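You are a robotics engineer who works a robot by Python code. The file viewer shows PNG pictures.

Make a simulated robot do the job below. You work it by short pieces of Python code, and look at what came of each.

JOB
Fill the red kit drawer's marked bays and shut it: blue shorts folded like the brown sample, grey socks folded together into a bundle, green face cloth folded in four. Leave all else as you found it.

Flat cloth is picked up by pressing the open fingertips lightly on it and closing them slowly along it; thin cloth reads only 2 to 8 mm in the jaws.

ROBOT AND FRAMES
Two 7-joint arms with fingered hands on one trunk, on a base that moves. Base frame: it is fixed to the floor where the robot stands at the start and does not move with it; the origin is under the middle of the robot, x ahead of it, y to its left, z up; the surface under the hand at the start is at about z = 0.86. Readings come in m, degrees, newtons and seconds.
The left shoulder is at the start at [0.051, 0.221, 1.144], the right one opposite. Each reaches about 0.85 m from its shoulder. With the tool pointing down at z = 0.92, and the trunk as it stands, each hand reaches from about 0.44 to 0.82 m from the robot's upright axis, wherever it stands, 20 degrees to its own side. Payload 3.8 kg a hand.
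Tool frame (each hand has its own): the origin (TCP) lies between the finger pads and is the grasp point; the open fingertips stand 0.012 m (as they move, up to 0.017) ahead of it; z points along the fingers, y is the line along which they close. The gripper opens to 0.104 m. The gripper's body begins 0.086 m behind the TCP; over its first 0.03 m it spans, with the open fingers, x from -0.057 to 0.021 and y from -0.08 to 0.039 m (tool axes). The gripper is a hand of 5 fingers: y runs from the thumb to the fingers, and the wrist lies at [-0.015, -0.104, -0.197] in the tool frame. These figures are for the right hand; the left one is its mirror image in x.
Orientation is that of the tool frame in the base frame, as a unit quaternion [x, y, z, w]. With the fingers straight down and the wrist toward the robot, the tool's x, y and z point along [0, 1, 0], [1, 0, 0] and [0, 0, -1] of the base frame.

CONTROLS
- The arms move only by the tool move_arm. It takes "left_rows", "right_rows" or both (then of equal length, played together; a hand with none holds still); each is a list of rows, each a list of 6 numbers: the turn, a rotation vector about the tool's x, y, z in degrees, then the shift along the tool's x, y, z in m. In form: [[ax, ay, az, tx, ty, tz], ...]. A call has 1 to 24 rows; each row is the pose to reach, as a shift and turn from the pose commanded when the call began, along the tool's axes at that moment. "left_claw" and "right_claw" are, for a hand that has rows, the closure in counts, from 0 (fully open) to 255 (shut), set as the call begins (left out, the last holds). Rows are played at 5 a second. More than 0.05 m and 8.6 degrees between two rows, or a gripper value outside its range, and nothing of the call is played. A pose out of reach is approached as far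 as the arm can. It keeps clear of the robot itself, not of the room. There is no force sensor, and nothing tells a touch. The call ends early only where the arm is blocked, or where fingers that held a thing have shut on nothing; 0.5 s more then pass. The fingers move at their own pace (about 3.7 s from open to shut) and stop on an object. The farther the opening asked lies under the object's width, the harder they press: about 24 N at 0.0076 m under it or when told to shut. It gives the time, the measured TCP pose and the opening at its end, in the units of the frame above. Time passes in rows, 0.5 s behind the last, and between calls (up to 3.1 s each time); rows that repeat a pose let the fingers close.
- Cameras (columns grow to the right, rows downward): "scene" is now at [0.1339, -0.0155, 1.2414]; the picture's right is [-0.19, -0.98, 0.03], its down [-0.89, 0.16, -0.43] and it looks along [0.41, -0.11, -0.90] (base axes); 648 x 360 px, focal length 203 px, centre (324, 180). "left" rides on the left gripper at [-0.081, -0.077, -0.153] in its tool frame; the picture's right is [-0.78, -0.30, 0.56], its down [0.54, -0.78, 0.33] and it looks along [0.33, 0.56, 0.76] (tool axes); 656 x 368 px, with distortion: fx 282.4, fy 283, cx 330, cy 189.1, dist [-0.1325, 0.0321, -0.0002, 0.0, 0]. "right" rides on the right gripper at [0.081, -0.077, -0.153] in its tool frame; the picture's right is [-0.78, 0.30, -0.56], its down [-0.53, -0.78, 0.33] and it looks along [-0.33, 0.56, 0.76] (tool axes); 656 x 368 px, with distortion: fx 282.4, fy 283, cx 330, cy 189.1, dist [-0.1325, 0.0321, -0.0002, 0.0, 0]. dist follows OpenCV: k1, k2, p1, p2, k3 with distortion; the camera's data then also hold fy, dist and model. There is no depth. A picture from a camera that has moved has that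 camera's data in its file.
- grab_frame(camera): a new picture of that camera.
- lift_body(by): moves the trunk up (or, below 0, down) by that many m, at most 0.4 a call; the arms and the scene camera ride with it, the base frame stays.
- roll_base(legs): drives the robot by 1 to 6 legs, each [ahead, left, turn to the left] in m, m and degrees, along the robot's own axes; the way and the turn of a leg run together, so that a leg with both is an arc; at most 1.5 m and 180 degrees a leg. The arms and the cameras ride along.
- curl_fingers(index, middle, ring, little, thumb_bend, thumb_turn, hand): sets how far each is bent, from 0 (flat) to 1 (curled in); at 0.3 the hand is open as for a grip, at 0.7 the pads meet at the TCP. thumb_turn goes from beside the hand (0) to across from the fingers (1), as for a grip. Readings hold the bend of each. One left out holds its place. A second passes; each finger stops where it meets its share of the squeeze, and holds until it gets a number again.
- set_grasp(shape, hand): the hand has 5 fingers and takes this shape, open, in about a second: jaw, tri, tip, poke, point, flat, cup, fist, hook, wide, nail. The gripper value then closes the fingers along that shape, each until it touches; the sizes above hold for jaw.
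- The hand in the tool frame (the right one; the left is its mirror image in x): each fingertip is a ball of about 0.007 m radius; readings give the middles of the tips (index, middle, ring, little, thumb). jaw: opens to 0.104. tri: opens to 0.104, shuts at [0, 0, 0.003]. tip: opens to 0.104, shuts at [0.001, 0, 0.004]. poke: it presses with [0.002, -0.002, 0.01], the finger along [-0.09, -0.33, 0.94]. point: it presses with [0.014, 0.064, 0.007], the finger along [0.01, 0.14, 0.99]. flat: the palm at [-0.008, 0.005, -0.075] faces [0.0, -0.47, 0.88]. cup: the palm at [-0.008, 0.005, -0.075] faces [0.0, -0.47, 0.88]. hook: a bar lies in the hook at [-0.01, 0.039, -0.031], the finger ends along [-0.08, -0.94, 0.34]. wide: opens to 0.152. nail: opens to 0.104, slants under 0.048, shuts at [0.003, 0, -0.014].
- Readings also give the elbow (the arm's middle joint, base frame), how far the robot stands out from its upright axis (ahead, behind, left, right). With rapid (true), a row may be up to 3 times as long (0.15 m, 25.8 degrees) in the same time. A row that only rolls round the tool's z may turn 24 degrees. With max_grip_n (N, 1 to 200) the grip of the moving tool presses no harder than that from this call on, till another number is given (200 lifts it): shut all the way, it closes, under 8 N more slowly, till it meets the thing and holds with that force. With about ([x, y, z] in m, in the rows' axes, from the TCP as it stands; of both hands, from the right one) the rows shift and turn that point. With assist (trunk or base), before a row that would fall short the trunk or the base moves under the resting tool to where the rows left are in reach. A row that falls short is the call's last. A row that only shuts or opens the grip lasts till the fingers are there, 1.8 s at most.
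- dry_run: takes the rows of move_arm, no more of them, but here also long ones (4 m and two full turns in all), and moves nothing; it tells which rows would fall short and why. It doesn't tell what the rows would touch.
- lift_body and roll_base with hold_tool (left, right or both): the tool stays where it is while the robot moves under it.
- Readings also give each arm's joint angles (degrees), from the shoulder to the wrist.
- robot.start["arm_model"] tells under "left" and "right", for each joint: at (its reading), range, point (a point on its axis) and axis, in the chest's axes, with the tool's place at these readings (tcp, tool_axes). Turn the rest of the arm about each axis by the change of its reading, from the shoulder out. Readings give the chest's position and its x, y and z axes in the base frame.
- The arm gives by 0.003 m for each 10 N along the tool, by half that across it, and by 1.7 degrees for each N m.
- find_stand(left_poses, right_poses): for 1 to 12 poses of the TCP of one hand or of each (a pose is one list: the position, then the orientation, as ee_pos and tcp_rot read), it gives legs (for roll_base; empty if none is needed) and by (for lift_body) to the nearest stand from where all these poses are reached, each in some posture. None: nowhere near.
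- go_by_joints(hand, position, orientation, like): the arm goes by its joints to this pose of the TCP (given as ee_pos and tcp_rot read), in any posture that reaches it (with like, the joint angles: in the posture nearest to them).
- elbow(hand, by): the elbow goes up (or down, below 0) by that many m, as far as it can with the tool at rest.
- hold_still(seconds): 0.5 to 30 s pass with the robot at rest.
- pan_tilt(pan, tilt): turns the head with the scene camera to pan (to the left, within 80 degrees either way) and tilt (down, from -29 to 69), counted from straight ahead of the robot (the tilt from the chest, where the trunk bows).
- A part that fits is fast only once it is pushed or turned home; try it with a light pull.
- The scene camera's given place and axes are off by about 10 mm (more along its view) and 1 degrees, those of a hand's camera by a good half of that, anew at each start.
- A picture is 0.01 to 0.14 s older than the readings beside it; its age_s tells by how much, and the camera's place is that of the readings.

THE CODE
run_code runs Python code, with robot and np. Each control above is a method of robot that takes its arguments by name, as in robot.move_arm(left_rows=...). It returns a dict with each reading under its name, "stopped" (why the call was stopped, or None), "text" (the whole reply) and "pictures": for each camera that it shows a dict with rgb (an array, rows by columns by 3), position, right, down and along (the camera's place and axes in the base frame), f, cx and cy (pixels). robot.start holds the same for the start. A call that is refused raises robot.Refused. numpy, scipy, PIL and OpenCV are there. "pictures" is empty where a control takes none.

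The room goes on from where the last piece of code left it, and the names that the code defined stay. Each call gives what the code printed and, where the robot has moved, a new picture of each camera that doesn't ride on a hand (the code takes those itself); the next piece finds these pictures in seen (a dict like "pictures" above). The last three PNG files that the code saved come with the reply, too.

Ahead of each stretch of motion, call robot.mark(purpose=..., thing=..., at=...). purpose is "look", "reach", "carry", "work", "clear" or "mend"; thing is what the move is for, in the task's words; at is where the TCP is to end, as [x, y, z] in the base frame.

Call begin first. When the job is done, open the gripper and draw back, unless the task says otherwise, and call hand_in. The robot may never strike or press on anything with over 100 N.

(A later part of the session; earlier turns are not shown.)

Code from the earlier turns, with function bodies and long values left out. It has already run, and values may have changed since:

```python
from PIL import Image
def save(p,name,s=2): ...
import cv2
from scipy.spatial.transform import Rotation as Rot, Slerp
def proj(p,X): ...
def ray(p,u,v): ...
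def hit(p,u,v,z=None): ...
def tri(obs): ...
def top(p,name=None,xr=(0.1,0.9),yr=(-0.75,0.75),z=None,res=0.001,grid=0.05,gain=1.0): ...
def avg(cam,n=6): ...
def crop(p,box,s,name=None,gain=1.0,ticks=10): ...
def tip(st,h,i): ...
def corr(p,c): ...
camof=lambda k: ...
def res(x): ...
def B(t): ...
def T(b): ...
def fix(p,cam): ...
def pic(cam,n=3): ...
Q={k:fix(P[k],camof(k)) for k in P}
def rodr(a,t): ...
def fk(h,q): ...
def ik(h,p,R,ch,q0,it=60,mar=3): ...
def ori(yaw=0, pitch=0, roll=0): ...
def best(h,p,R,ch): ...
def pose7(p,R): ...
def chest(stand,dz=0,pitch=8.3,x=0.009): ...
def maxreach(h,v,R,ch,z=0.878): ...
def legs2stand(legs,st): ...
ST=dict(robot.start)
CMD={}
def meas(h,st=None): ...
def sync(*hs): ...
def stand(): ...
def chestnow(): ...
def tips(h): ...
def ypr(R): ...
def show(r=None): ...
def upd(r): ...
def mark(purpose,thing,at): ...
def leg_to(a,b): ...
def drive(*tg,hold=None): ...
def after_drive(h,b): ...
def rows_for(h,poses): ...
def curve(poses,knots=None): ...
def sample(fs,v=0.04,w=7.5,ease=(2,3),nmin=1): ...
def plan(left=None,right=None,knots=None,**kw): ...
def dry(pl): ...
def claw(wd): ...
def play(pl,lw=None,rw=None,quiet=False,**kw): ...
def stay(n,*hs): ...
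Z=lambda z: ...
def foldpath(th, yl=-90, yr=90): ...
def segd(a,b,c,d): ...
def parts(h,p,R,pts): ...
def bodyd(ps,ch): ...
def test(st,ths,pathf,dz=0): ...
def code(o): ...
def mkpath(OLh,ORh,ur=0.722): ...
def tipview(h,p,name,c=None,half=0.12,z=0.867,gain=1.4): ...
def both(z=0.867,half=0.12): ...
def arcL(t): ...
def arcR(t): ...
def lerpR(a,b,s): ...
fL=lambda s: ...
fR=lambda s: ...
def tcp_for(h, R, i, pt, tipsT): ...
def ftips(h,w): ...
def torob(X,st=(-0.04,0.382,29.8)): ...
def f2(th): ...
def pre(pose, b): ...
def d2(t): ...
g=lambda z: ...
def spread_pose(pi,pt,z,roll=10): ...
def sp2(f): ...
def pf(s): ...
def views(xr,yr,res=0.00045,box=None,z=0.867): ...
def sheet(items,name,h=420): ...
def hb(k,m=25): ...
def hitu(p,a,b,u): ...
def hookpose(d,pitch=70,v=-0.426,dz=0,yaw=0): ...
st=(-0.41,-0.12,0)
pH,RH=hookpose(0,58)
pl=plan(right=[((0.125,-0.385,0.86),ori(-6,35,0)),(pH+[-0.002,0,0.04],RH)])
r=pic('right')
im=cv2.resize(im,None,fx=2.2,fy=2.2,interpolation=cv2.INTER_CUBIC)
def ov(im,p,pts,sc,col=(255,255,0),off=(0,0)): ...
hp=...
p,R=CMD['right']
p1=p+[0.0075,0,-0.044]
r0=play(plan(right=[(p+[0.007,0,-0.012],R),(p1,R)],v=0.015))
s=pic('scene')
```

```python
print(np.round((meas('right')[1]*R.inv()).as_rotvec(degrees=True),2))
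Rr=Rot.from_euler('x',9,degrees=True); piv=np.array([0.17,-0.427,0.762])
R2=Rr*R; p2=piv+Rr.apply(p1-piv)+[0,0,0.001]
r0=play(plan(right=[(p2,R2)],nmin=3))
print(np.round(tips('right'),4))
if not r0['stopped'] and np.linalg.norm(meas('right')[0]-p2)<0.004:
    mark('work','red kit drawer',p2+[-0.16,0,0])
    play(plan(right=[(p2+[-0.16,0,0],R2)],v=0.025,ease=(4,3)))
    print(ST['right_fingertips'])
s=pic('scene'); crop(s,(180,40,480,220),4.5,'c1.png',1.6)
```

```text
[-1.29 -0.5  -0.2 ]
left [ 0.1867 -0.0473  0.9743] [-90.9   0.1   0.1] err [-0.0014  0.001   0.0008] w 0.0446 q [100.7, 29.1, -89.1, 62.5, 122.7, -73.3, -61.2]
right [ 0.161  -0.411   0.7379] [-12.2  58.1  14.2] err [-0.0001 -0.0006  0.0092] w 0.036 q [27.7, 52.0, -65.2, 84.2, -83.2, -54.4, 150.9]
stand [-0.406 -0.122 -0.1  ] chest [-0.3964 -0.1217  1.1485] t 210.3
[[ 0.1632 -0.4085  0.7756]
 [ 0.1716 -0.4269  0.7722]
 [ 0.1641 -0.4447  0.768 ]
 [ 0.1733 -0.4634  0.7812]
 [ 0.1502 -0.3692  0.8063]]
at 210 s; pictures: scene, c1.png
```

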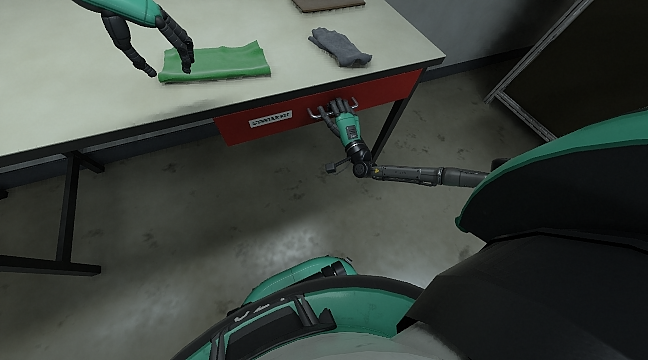

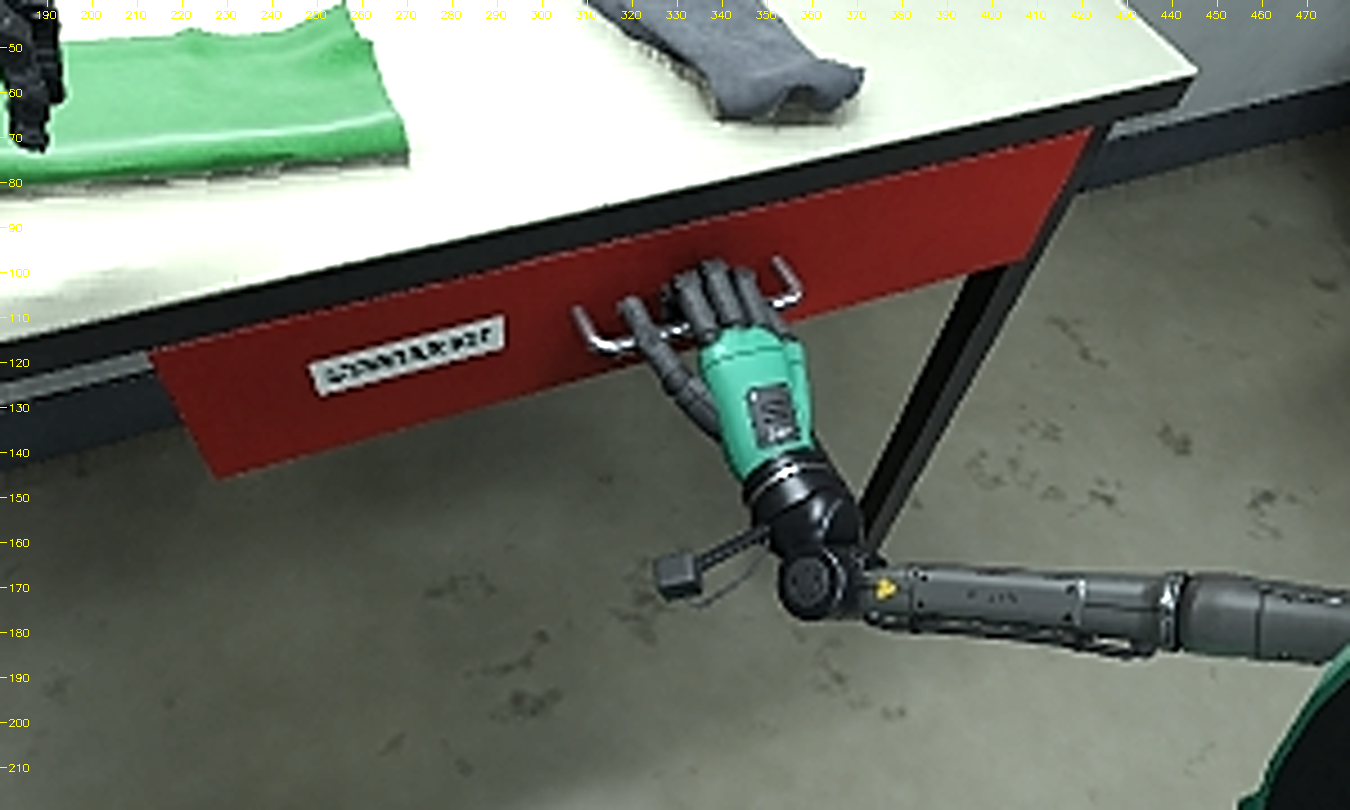

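```python
Rr=Rot.from_euler('x',-3,degrees=True); piv=np.array([0.15,-0.462,0.785])
R2=Rr*R; p2=piv+Rr.apply(p1+[0,0,0.0075]-piv)
mark('mend','red kit drawer handle',p2)
r0=play(plan(right=[(p2,R2)],nmin=4),right_claw=45)
print(np.round(tips('right'),4),ST['right_bend'],np.round((meas('right')[1]*R2.inv()).as_rotvec(degrees=True),2))
r=pic('right'); save(r,'a.png')
```

```text
left [ 0.188  -0.0479  0.9739] [-90.9   0.    0.1] err [-0.0001  0.0004  0.0004] w 0.0446 q [100.8, 29.1, -89.1, 62.5, 122.7, -73.3, -61.2]
right [ 0.1619 -0.417   0.7336] [ 5.  57.6 -4.4] err [0.0008 0.0018 0.0029] w 0.0301 q [28.3, 53.3, -65.8, 84.5, -84.5, -52.3, 143.3]
stand [-0.406 -0.122 -0.1  ] chest [-0.3948 -0.1226  1.1485] t 211.6
[[ 0.1525 -0.4078  0.7634]
 [ 0.1551 -0.4262  0.763 ]
 [ 0.1529 -0.4439  0.764 ]
 [ 0.1408 -0.4618  0.7625]
 [ 0.1507 -0.3699  0.8012]] [0.74, 0.73, 0.72, 0.74, 0.76, 0.12] [0.63 0.28 1.21]
at 212 s; pictures: scene, a.png
```

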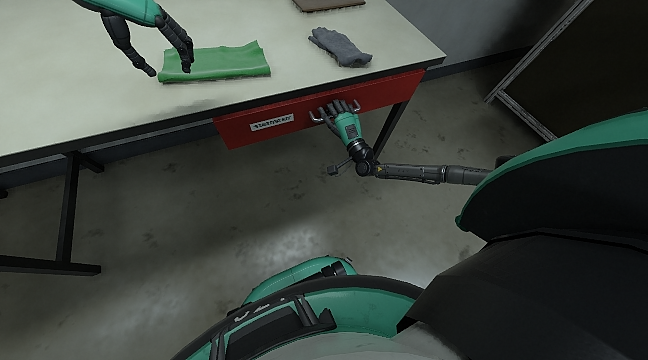

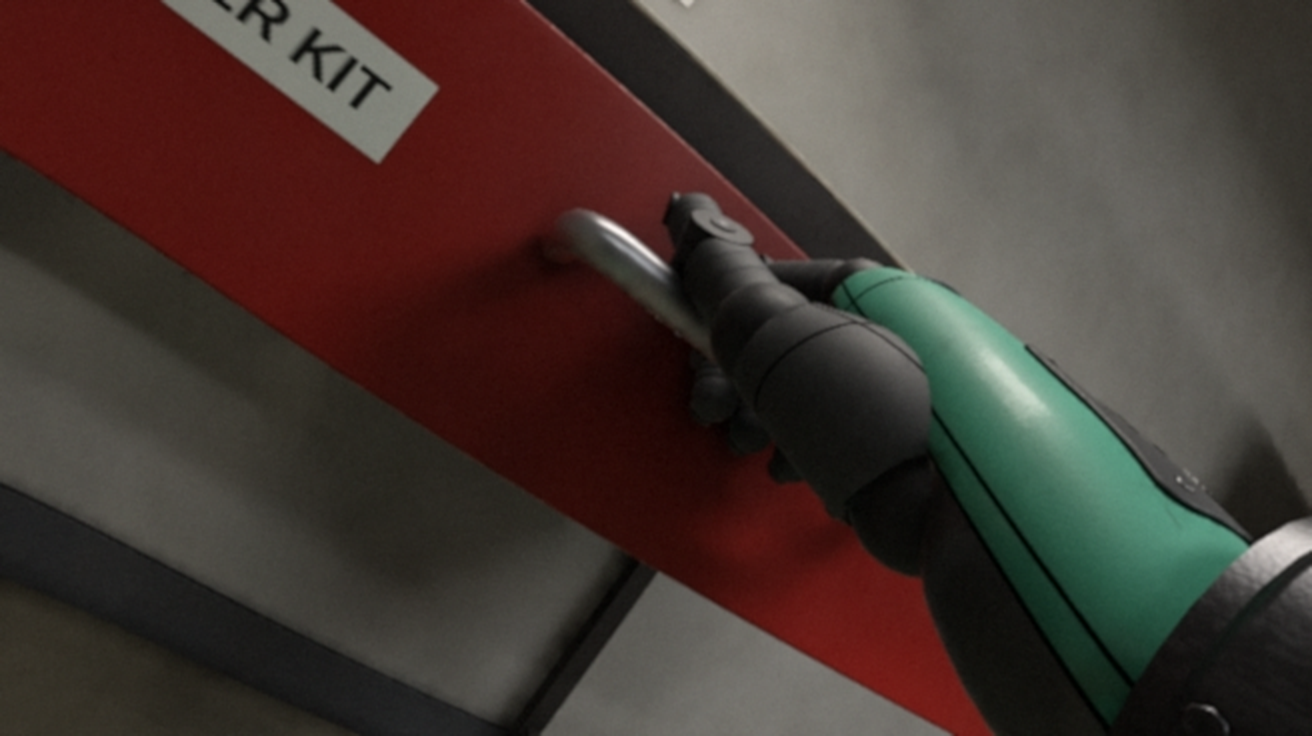

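```python
p3=p2+[-0.16,0.001,0.003]; R3=Rot.from_euler('x',-2,degrees=True)*R
mark('work','red kit drawer',p3)
play(plan(right=[(p2+[-0.01,0.001,0.003],R3),(p3,R3)],v=0.025,ease=(4,3)))
print(ST['right_bend'])
s=pic('scene'); crop(s,(180,40,480,240),4.5,'c1.png',1.6)
```

```text
left [ 0.1884 -0.0483  0.9735] [-90.9  -0.    0. ] err [0.0003 0.     0.    ] w 0.0446 q [100.8, 29.1, -89.0, 62.5, 122.7, -73.4, -61.1]
right [ 0.0011 -0.4173  0.7348] [ 3.1 57.6 -2.5] err [-0.0001  0.0005  0.0011] w 0.0298 q [10.9, 68.2, -70.5, 105.9, -86.9, -72.1, 140.9]
stand [-0.406 -0.122 -0.1  ] chest [-0.3944 -0.1232  1.1479] t 213.9
[0.74, 0.73, 0.72, 0.75, 0.77, 0.12]
at 214 s; pictures: scene, c1.png
```

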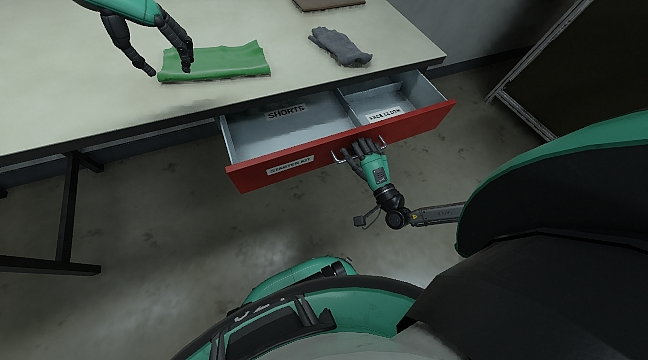

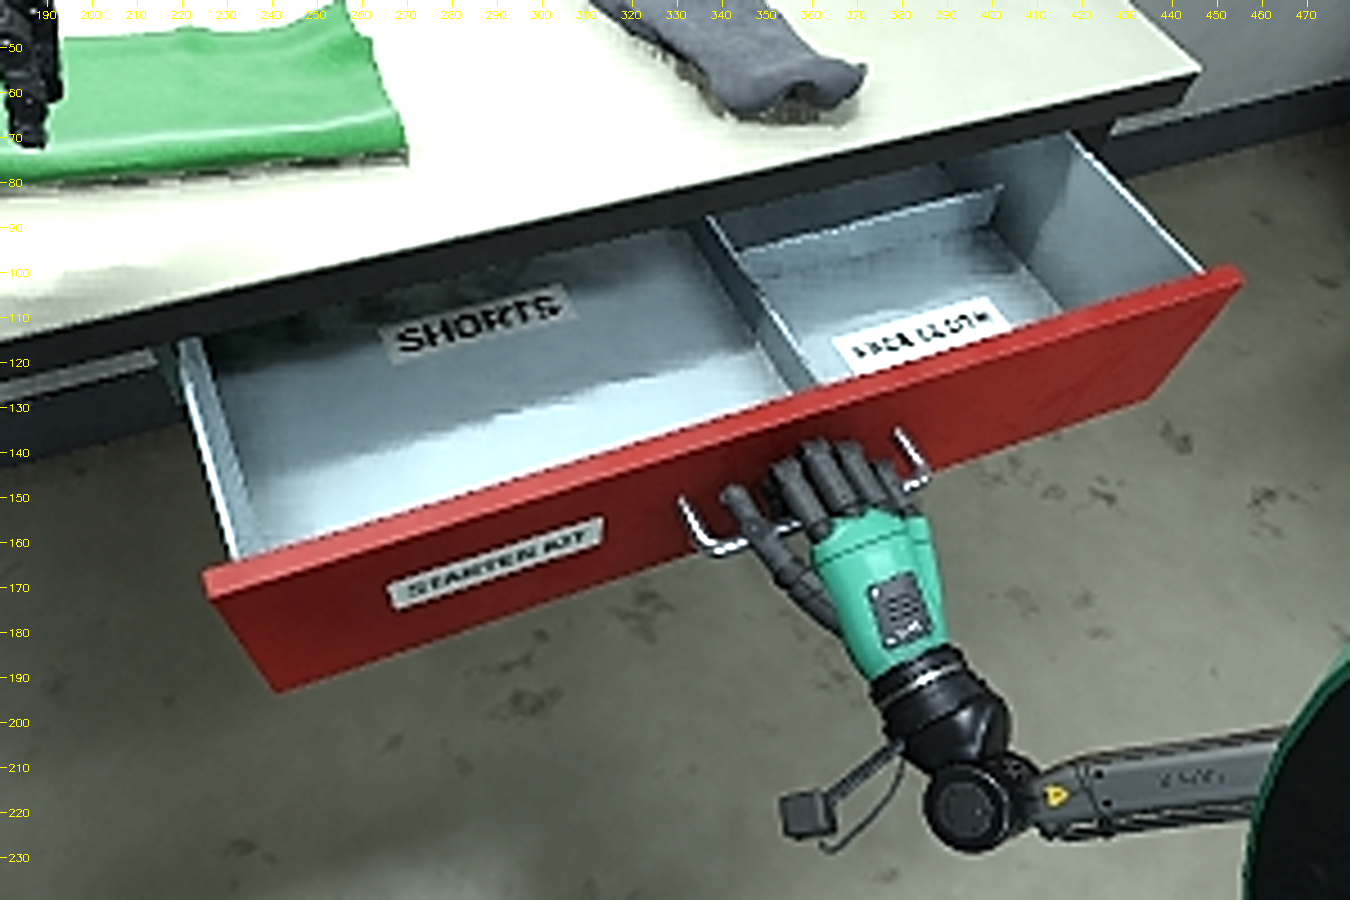

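```python
Q['s20']=s
for px in [(285,111),(385,114),(345,96),(402,81)]: print(px,np.round(hit(s,*px,0.728),3))
a=stand()
mark('work','red kit drawer',p3+[-0.13,0,0])
drive((a[0]-0.13,a[1],a[2]))
print(ST['right_bend'])
s=pic('scene'); Q['s21']=s; crop(s,(170,20,470,220),4.5,'c1.png',1.6)
top(s,'c2.png',xr=(-0.2,0.4),yr=(-0.82,-0.02),z=0.728,res=0.0007,gain=1.5)
```

```text
(285, 111) [ 0.255 -0.29   0.728]
(385, 114) [ 0.127 -0.621  0.728]
(345, 96) [ 0.257 -0.524  0.728]
(402, 81) [ 0.262 -0.789  0.728]
left [ 0.0544 -0.0479  0.9742] [-90.9   0.    0.1] err [0. 0. 0.] w 0.0446 q [100.8, 29.1, -89.0, 62.6, 122.7, -73.4, -61.2]
right [-0.1319 -0.4169  0.7353] [ 2.7 57.7 -2.3] err [0. 0. 0.] w 0.0294 q [10.9, 68.1, -70.5, 105.8, -86.8, -72.3, 140.8]
stand [-0.537 -0.121 -0.1  ] chest [-0.5282 -0.1229  1.1478] t 217.3
[0.74, 0.74, 0.72, 0.75, 0.77, 0.12]
at 217 s; pictures: scene, c1.png, c2.png
```

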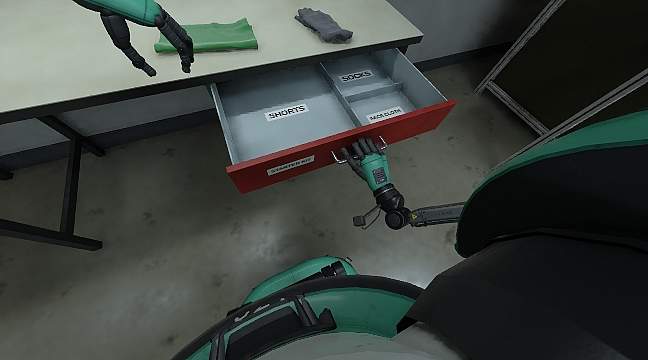

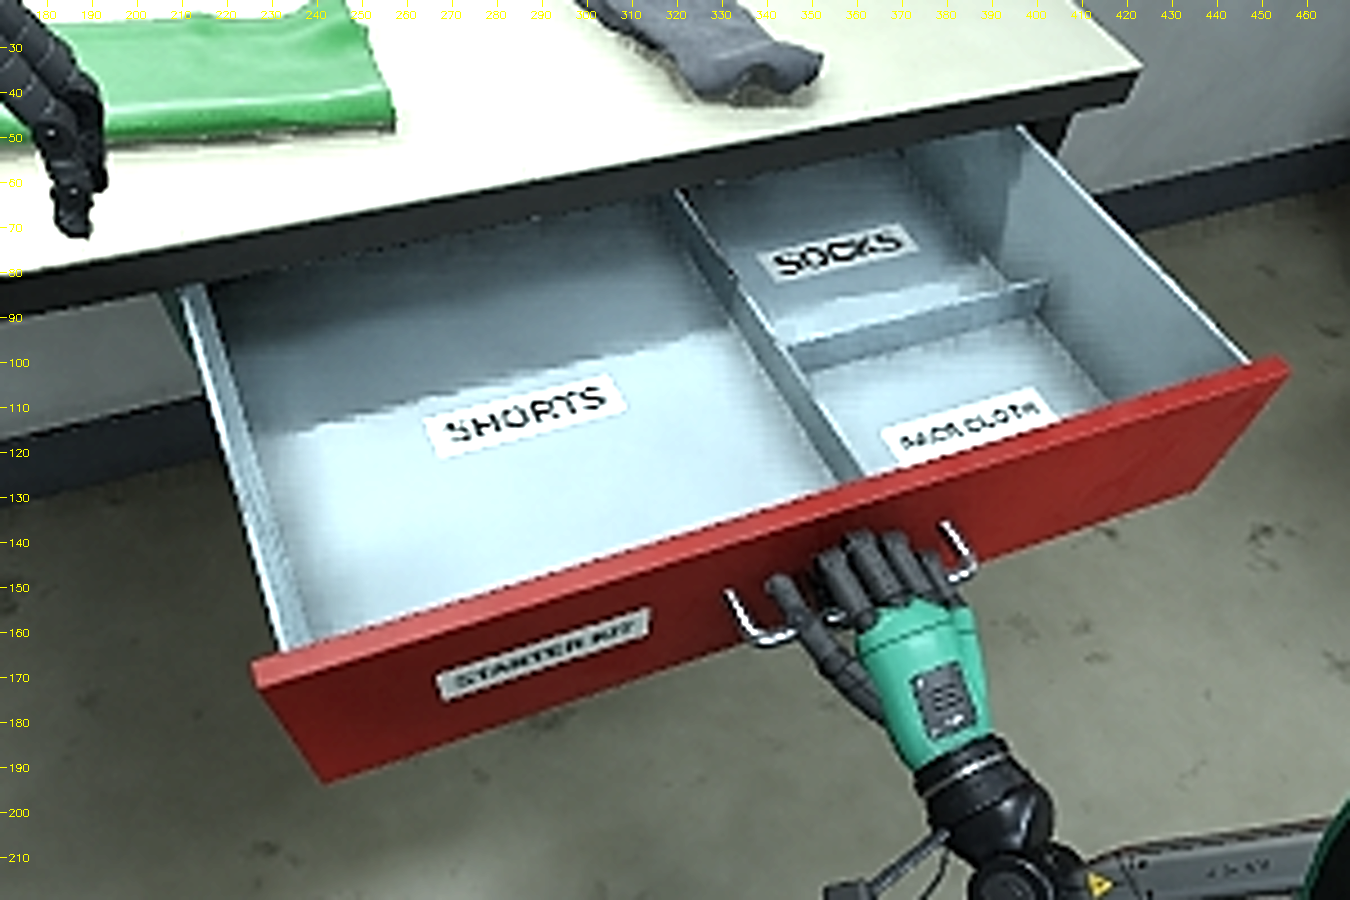

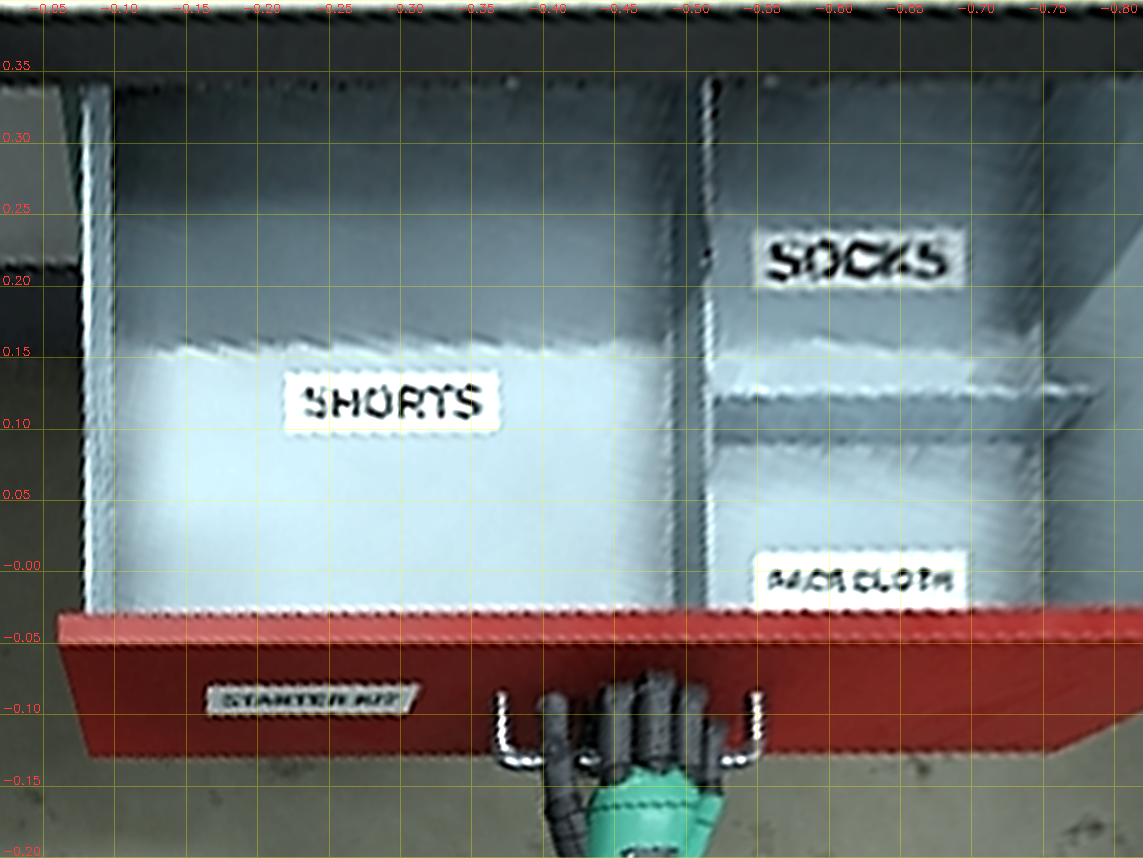

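```python
p,R=CMD['right']
mark('work','red kit drawer',p+[-0.085,0,0])
r0=play(plan(right=[(p+[-0.06,0,0],R)],v=0.012,ease=(2,2)))
e=meas('right')[0]-CMD['right'][0]; print(ST['right_bend'])
if not r0['stopped'] and abs(e[0])<0.002:
    r0=play(plan(right=[(p+[-0.078,0,0],R)],v=0.008,ease=(0,2))); print(ST['right_bend'])
s=pic('scene'); Q['s22']=s; crop(s,(180,20,500,250),4.2,'c1.png',1.6)
top(s,'c2.png',xr=(-0.25,0.36),yr=(-0.82,-0.02),z=0.73,res=0.0007,gain=1.5)
```

```text
left [ 0.0559 -0.0476  0.9735] [-90.9  -0.    0. ] err [ 0.0015  0.0003 -0.0007] w 0.0446 q [100.8, 29.1, -89.1, 62.5, 122.7, -73.4, -61.2]
right [-0.1904 -0.4168  0.735 ] [ 2.4 57.5 -1.3] err [ 0.0015  0.0002 -0.0003] w 0.0291 q [4.7, 71.4, -73.2, 109.6, -90.7, -79.7, 141.7]
stand [-0.537 -0.121 -0.1  ] chest [-0.5267 -0.1225  1.1477] t 218.8
[0.74, 0.74, 0.72, 0.75, 0.77, 0.13]
left [ 0.056  -0.0475  0.9734] [-90.9  -0.    0. ] err [ 0.0016  0.0004 -0.0008] w 0.0446 q [100.8, 29.1, -89.1, 62.5, 122.7, -73.4, -61.2]
right [-0.2084 -0.4167  0.735 ] [ 2.4 57.5 -1.3] err [ 0.0015  0.0002 -0.0003] w 0.0291 q [2.8, 72.0, -74.1, 110.3, -92.0, -82.1, 141.7]
stand [-0.537 -0.121 -0.1  ] chest [-0.5266 -0.1224  1.1477] t 219.8
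[0.74, 0.74, 0.72, 0.75, 0.77, 0.13]
at 220 s; pictures: scene, c1.png, c2.png
```

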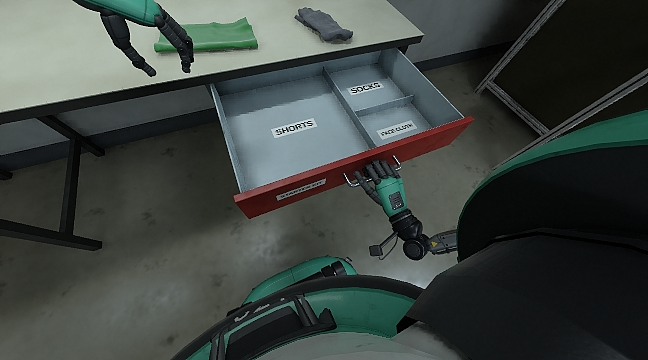

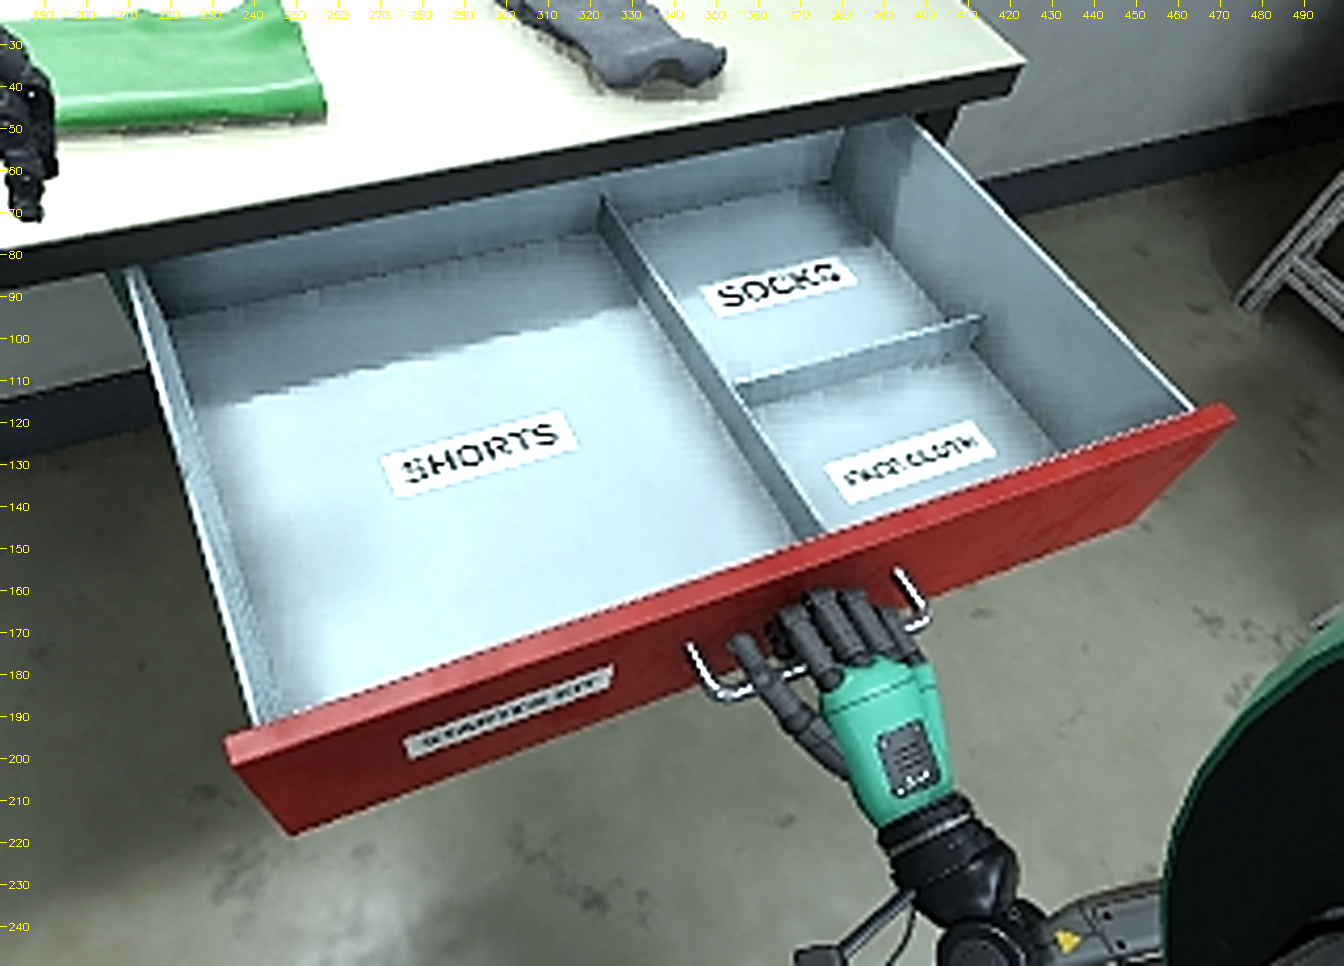

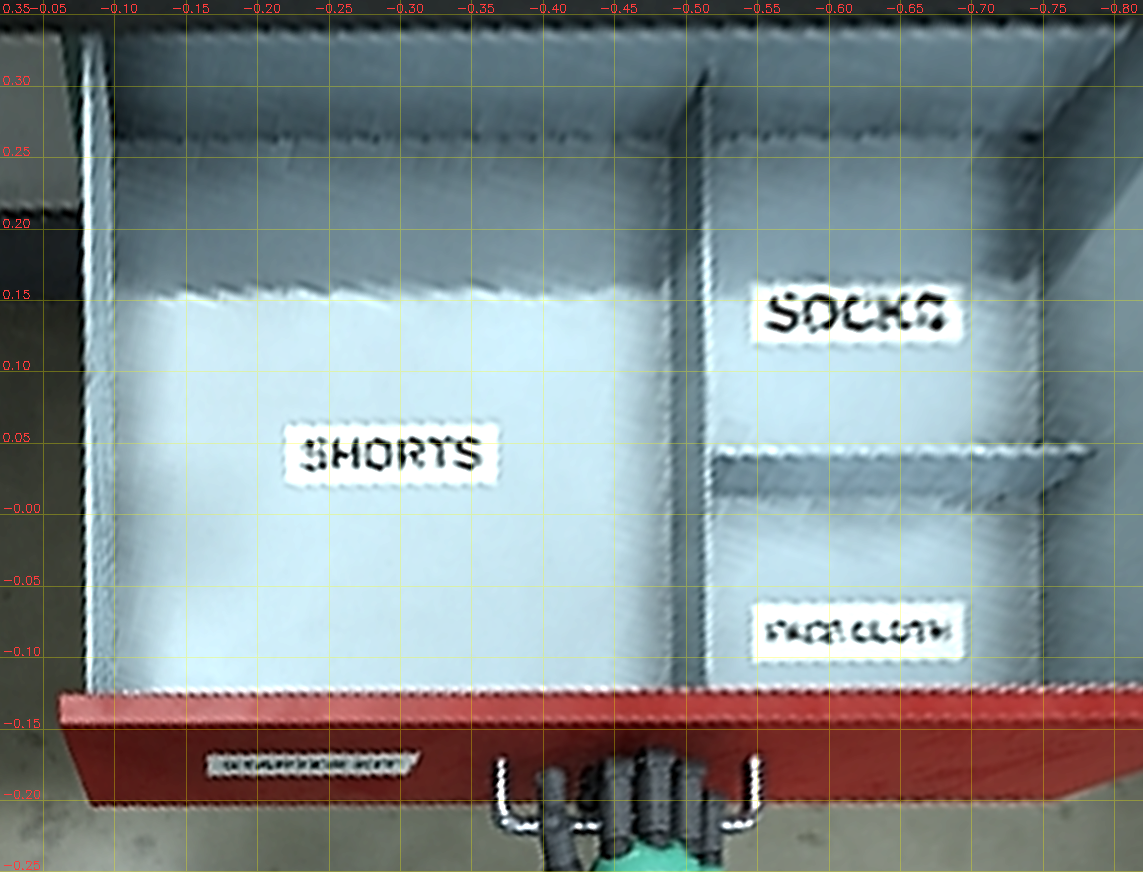

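```python
stS=(-0.16,0.505,8)
stD=(-0.54,-0.295,0)
def pfP(s):
    u,z,pt=[(0.45,0.885,-10),(0.40,1.0,-5),(0.36,1.17,0)][s]
    c=np.array([u,0.60-(0.45-u)*0.156,z]); b=np.array([-0.156,0.988,0])
    return (c+0.115*b,ori(9-12,pt,-6)),(c-0.115*b,ori(9+12,pt,6))
for o in test(stS,[0,1,2],pfP): print(np.round(o[:5],3),np.round(o[5]),np.round(o[6]))
def pfD(s):
    u,z,pt=[(-0.02,1.17,0),(-0.12,1.12,0),(-0.13,1.0,0),(-0.03,0.87,-5),(0.07,0.755,-8)][s]
    return (np.array([u,-0.295+0.115,z]),ori(-12,pt,-6)),(np.array([u,-0.295-0.115,z]),ori(12,pt,6))
for o in test(stD,range(5),pfD): print(np.round(o[:5],3),np.round(o[5]),np.round(o[6]))
sync()
p,R=CMD['right']
TL=pre(((0.40,0.712,1.01),ori(-3,-5,-6)),stS); TR=pre(((0.435,0.482,1.01),ori(21,-5,6)),stS)
print(TL[0],TR[0])
CMD0=dict(CMD)
pl=plan(right=[(p+[-0.006,0,0.06],R),(p+[-0.005,0.01,0.15],ori(2,48,0)),((-0.09,-0.32,0.98),ori(8,20,3)),TR],left=[TL]); dry(pl)
```

```text
[0.    0.    0.231 0.227 0.064] [ 83.  36. -75.  81.  66. -68.  36.] [ 83.  34. -75.  79.  67. -67.  34.]
[0.    0.    0.231 0.23  0.07 ] [ 90.  45. -70. 100.  69. -77.  44.] [ 90.  43. -70.  98.  69. -77.  42.]
[0.    0.    0.222 0.223 0.076] [105.  44. -61. 101.  78. -92.  46.] [105.  42. -62.  99.  79. -91.  44.]
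[0.    0.    0.216 0.191 0.076] [102.  42. -57. 101.  76. -95.  45.] [-17. 142.  47. 101. 119. -54.  39.]
[0.    0.    0.118 0.12  0.076] [ 96.  54. -54. 127.  80. -95.  59.] [ -4. 132.  40. 128. 110. -52.  54.]
[0.    0.    0.122 0.123 0.076] [ 81.  62. -62. 139.  64. -82.  63.] [-10. 137.  28. 139.  83. -36.  77.]
[0.    0.    0.21  0.199 0.07 ] [ 72.  51. -72. 113.  53. -68.  52.] [-47. 144.  36. 113.  70. -31.  77.]
[0.    0.    0.215 0.221 0.066] [ 69.  32. -76.  74.  56. -54.  36.] [ 74.  34. -83.  75.  60. -51.  37.]
[0.0466 0.0048 1.01  ] [ 0.0489 -0.2278  1.01  ]
15 rows: right hand would fall short: row 5, 6, 7, 8, 9, 10, 11, 12, 13, 14, 15 (row 5: joint 4 at its end (1 is at the shoulder); short by 0.033 m and 6.0 degrees; another posture of the arm reaches the last pose; with assist the robot looks for a place from which the rows are in reach)
at 220 s; pictures: scene
```

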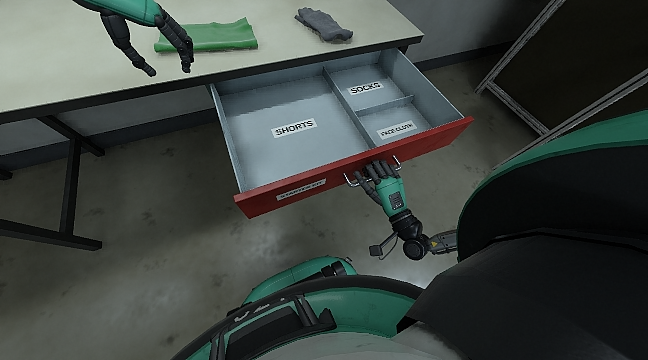

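```python
W=[(p+[-0.006,0,0.055],R),((-0.21,-0.45,0.855),ori(2,58,0)),((-0.15,-0.45,0.885),ori(4,50,0)),((-0.05,-0.37,0.94),ori(8,25,3)),TR]
pl=plan(right=W,left=[TL])
if dry(pl):
    mark('clear','red kit drawer handle',W[1][0])
    play({'right':[(p+[-0.002,0,0.001],R),(p+[-0.005,0,0.002],R),(p+[-0.006,0,0.004],R)]},right_claw=0,quiet=True)
    pl=plan(right=W,left=[TL],ease=(4,3))
    play(pl)
    upd(robot.set_grasp(shape='jaw',hand='right')); upd(robot.pan_tilt(pan=0,tilt=52)); show()
    s=pic('scene'); r=pic('right'); l=pic('left'); Q['s23']=s;Q['r23']=r;Q['l23']=l
    Image.fromarray(np.clip(np.hstack([l['rgb'],r['rgb']])*1.35,0,255).astype(np.uint8)).resize((1836,515),Image.LANCZOS).save('a.png')
    top(s,'c2.png',xr=(-0.25,0.36),yr=(-0.82,-0.02),z=0.73,res=0.0007,gain=1.5)
```

```text
15 rows: every row is in reach
left [0.0468 0.0046 1.0103] [-11.3  -4.8  -5.9] err [ 0.0002 -0.0002  0.0003] w 0.0446 q [121.2, 44.5, -108.1, 95.4, 88.7, -58.6, 44.4]
right [ 0.0492 -0.2268  1.0091] [12.4 -5.1  5.5] err [ 0.0003  0.001  -0.0009] w 0.04 q [-46.0, 145.4, 54.1, 93.2, 101.1, -47.9, 43.7]
stand [-0.537 -0.121 -0.1  ] chest [-0.5268 -0.1224  1.1482] t 224.9
left [0.0468 0.0049 1.0099] [-11.3  -4.8  -5.9] err [ 0.0002  0.0001 -0.0001] w 0.0446 q [121.2, 44.5, -108.1, 95.4, 88.7, -58.6, 44.3]
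right [ 0.049  -0.2271  1.0091] [12.4 -5.   5.5] err [ 0.0002  0.0007 -0.0009] w 0.104 q [-45.9, 145.3, 53.9, 93.3, 101.0, -47.8, 43.9]
stand [-0.537 -0.121 -0.1  ] chest [-0.5269 -0.1222  1.1481] t 227.2
at 227 s; pictures: scene, a.png, c2.png
```

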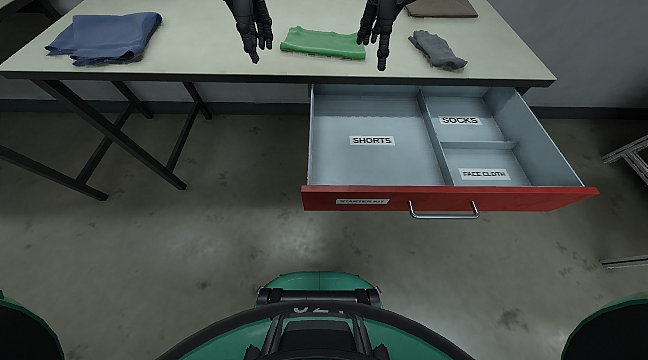

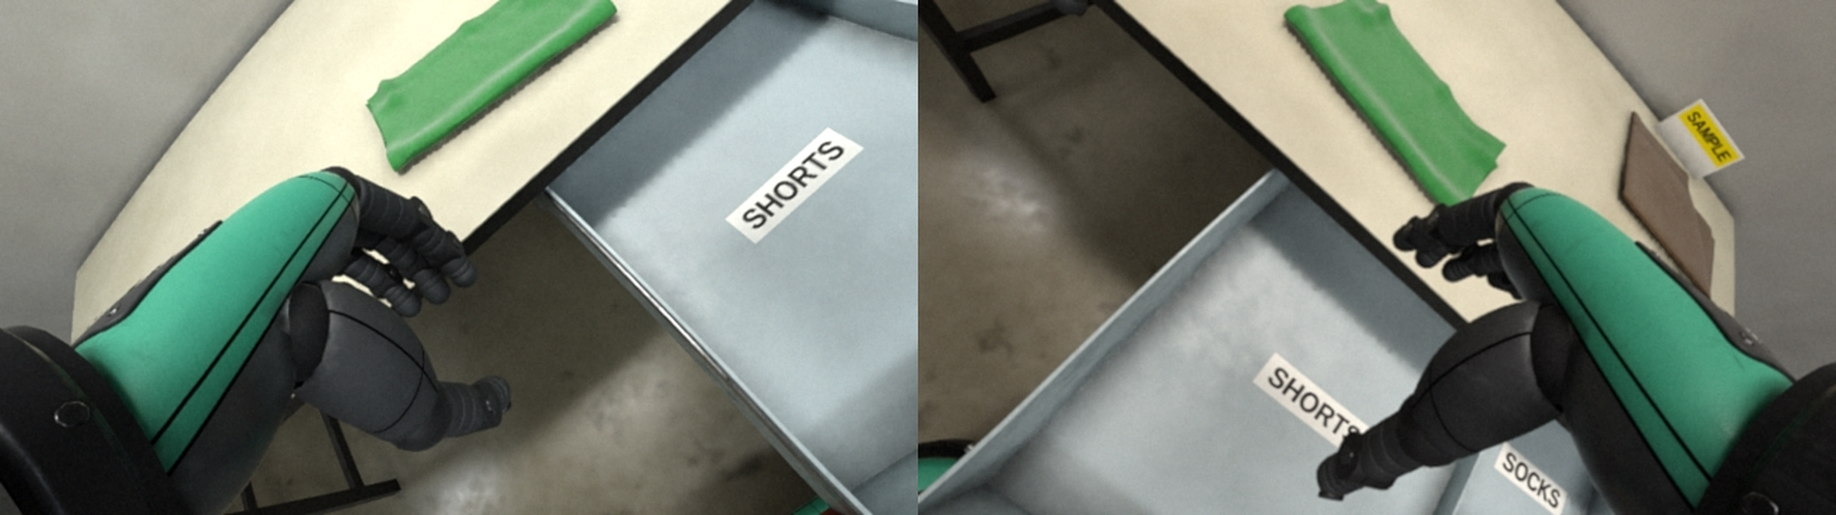

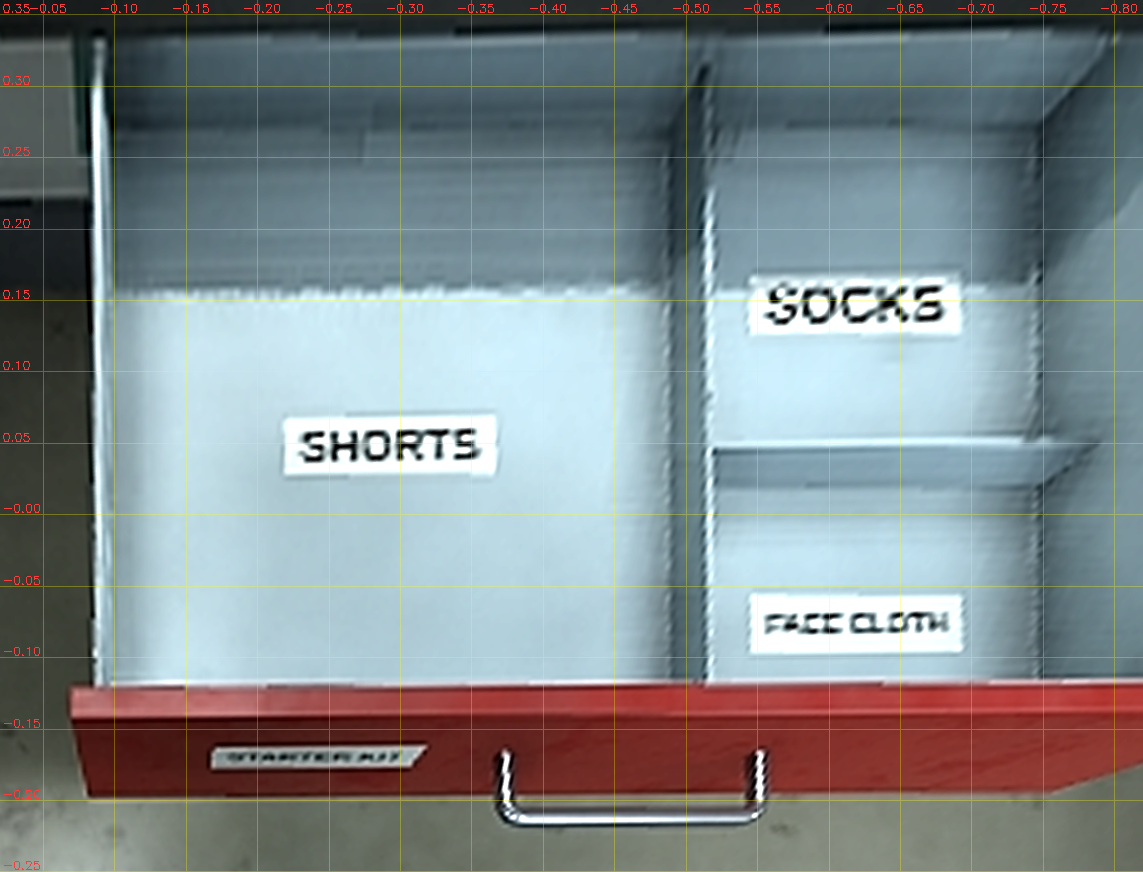

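```python
print(T(ST['right_elbow']),T(ST['left_elbow']))
sheet([('l23',(505,80,630,185)),('r23',(225,240,335,345)),('s23',(340,125,405,155))],'c1.png',420)
top(l,'c2.png',xr=(-0.25,0.36),yr=(-0.62,-0.02),z=0.73,res=0.0007,gain=1.4); top(r,'c3.png',xr=(-0.25,0.36),yr=(-0.72,-0.02),z=0.73,res=0.0007,gain=1.4)
for st in [(stS),(stD)]: pass
def relpl(pf,n,st):
    out={'left':[],'right':[]}
    for i in range(n):
        a,b=pf(i); out['left'].append(pre(a,st)); out['right'].append(pre(b,st))
    return out
A=relpl(pfP,3,stS); Bq=relpl(pfD,5,stD)
pl=plan(left=A['left']+Bq['left'],right=A['right']+Bq['right']); dry(pl)
```

```text
[-0.2725 -0.491   1.2769] [-0.2729  0.283   1.2229]
27 rows: right hand would fall short: row 4, 22, 23, 24 (row 4: joint 1, 2 at its end (1 is at the shoulder); short by 0.013 m and 1.0 degrees; another posture of the arm reaches the last pose; with assist the robot looks for a place from which the rows are in reach)
at 227 s; pictures: scene, c1.png, c2.png, c3.png
```

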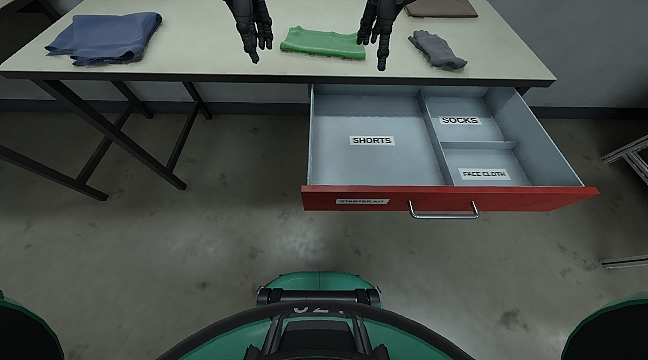

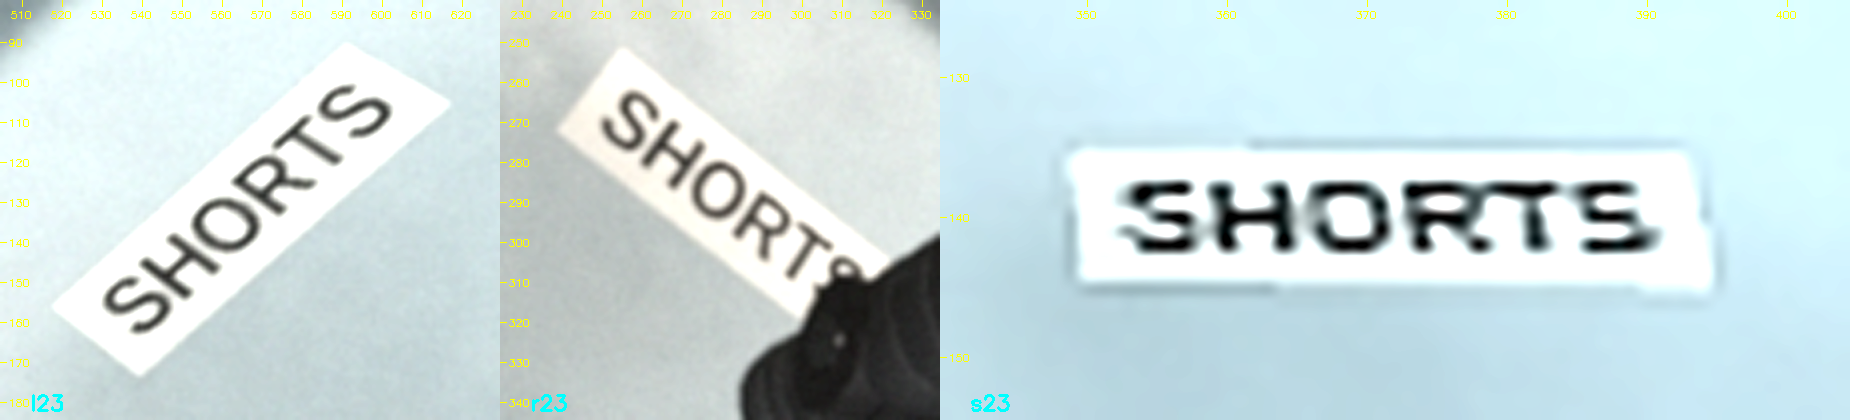

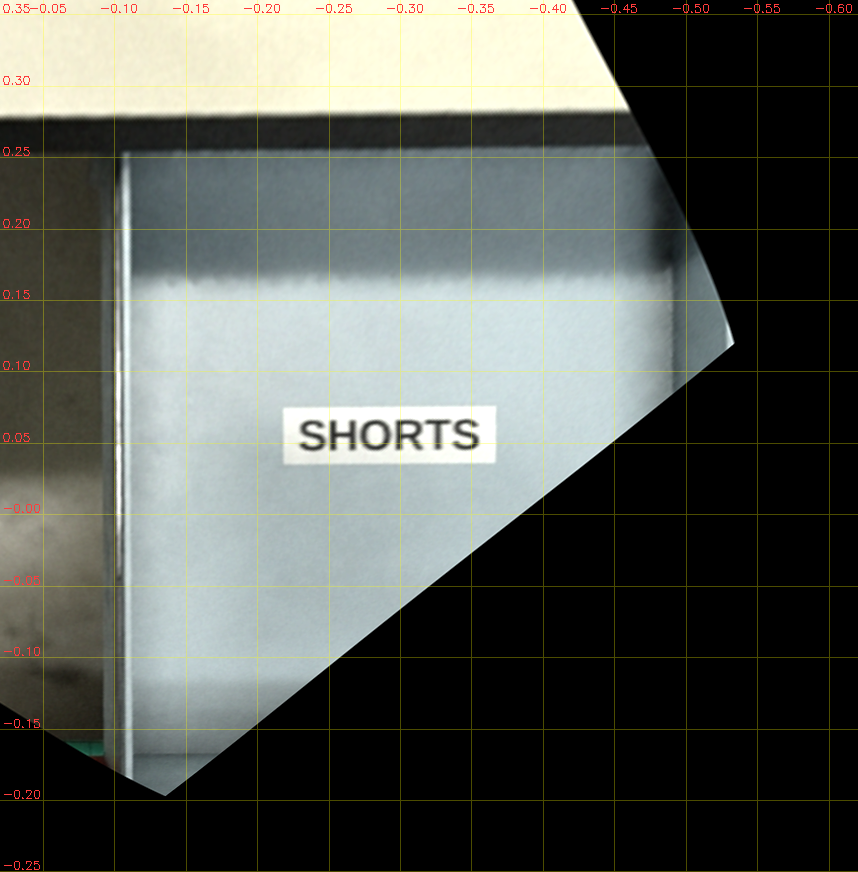

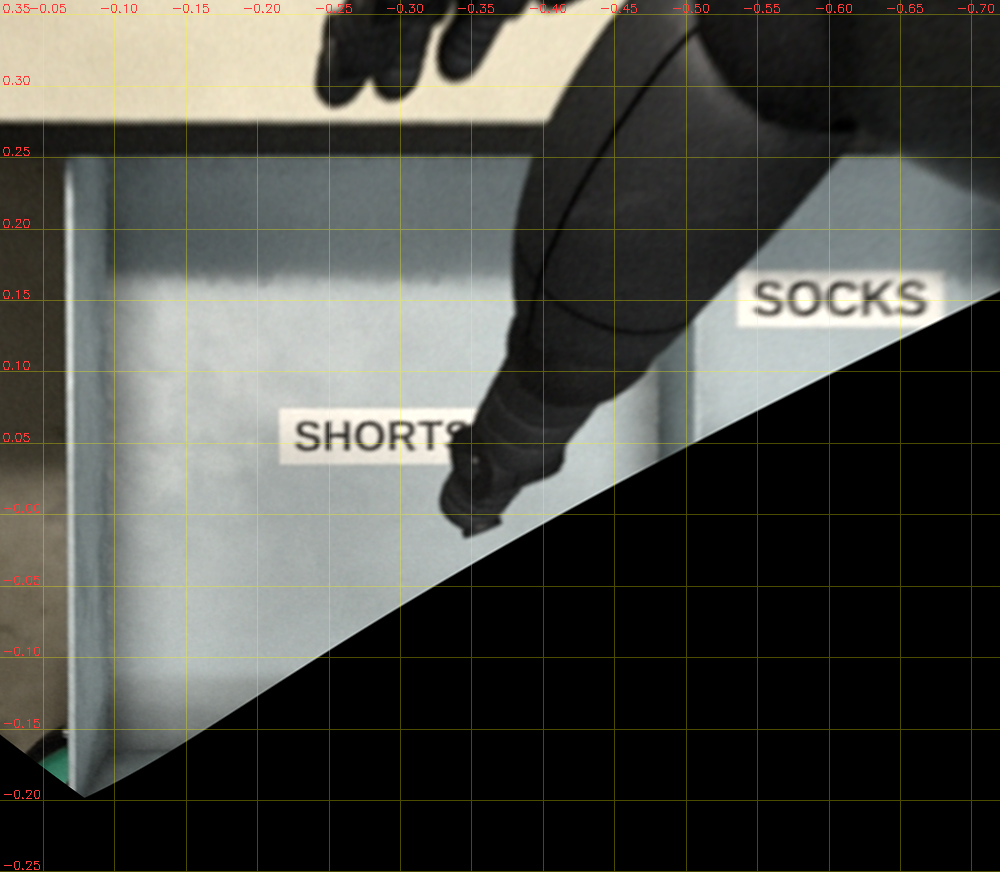

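```python
ch=chestnow(); q0=np.radians(ST['right_joint angles']); p,R=CMD['right']
for seed in ([80,35,-70,95,65,-70,40],[100,42,-90,95,80,-65,42],[120,44,-108,95,88,-58,44]):
    o=ik('right',p,R,ch,np.radians(seed)); q1=o[0]
    P=np.array([ch[1]@fk('right',q0+(q1-q0)*s)[0]+ch[0] for s in np.linspace(0,1,9)])
    print(np.round(np.degrees(q1)),round(o[1],4)); print(np.round(P-p,2).tolist())
```

```text
[ 89.  39. -66.  93.  68. -80.  40.] 0.0
[[0.0, 0.0, -0.0], [0.02, -0.19, 0.06], [-0.02, -0.33, 0.08], [-0.06, -0.41, 0.05], [-0.08, -0.41, -0.01], [-0.06, -0.34, -0.06], [-0.02, -0.24, -0.07], [-0.0, -0.11, -0.04], [-0.0, -0.0, 0.0]]
[105.  42. -88.  93.  79. -68.  43.] 0.0001
[[0.0, 0.0, -0.0], [0.02, -0.19, 0.06], [-0.02, -0.34, 0.09], [-0.06, -0.41, 0.05], [-0.07, -0.4, -0.01], [-0.04, -0.32, -0.05], [-0.01, -0.2, -0.06], [0.0, -0.08, -0.03], [-0.0, -0.0, 0.0]]
[ 120.   41. -107.   93.   89.  -58.   44.] 0.0
[[0.0, 0.0, -0.0], [0.02, -0.2, 0.07], [-0.02, -0.35, 0.09], [-0.06, -0.41, 0.04], [-0.06, -0.38, -0.02], [-0.03, -0.28, -0.05], [-0.0, -0.15, -0.05], [0.0, -0.05, -0.03], [-0.0, -0.0, 0.0]]
at 227 s; pictures: none, as the robot has not moved
```

```python
mark('mend','right arm posture, for the blue shorts',p)
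P7=pose7(p,R)
try:
    r0=upd(robot.go_by_joints(hand='right',position=[float(a) for a in P7[:3]],orientation=[float(a) for a in P7[3:]],like=[100,42,-82,93,76,-71,42])); sync('right'); show(r0); print(r0['text'][:300])
except robot.Refused as e: print('refused',e)
```

```text
left [0.0464 0.0048 1.0102] [-11.5  -4.8  -5.9] err [-0.0002 -0.      0.0002] w 0.0446 q [121.9, 44.4, -109.0, 95.5, 89.1, -58.1, 44.4]
right [ 0.0493 -0.2279  1.0093] [12.8 -4.9  6. ] err [0. 0. 0.] w 0.104 q [97.8, 41.3, -78.0, 93.2, 73.9, -73.3, 41.9]
stand [-0.537 -0.121 -0.1  ] chest [-0.527  -0.1224  1.1485] t 232.0
time: 232.0
left_ee_pos: [0.0446, 0.0138, 1.0102]
left_tcp_rot: [0.705, 0.706, -0.066, 0.007]
left_width: 0.0446
left_shape: jaw
left_bend: [0.53, 0.53, 0.53, 0.53, 0.53, 1.0]
left_fingertips: [[-0.0062, 0.0291, 0.0034], [0.0111, 0.0304, 0.0041], [0.0287, 0.0297, 0.0002], [0.0437, 0.0323, -0.0114],
at 232 s; pictures: scene
```

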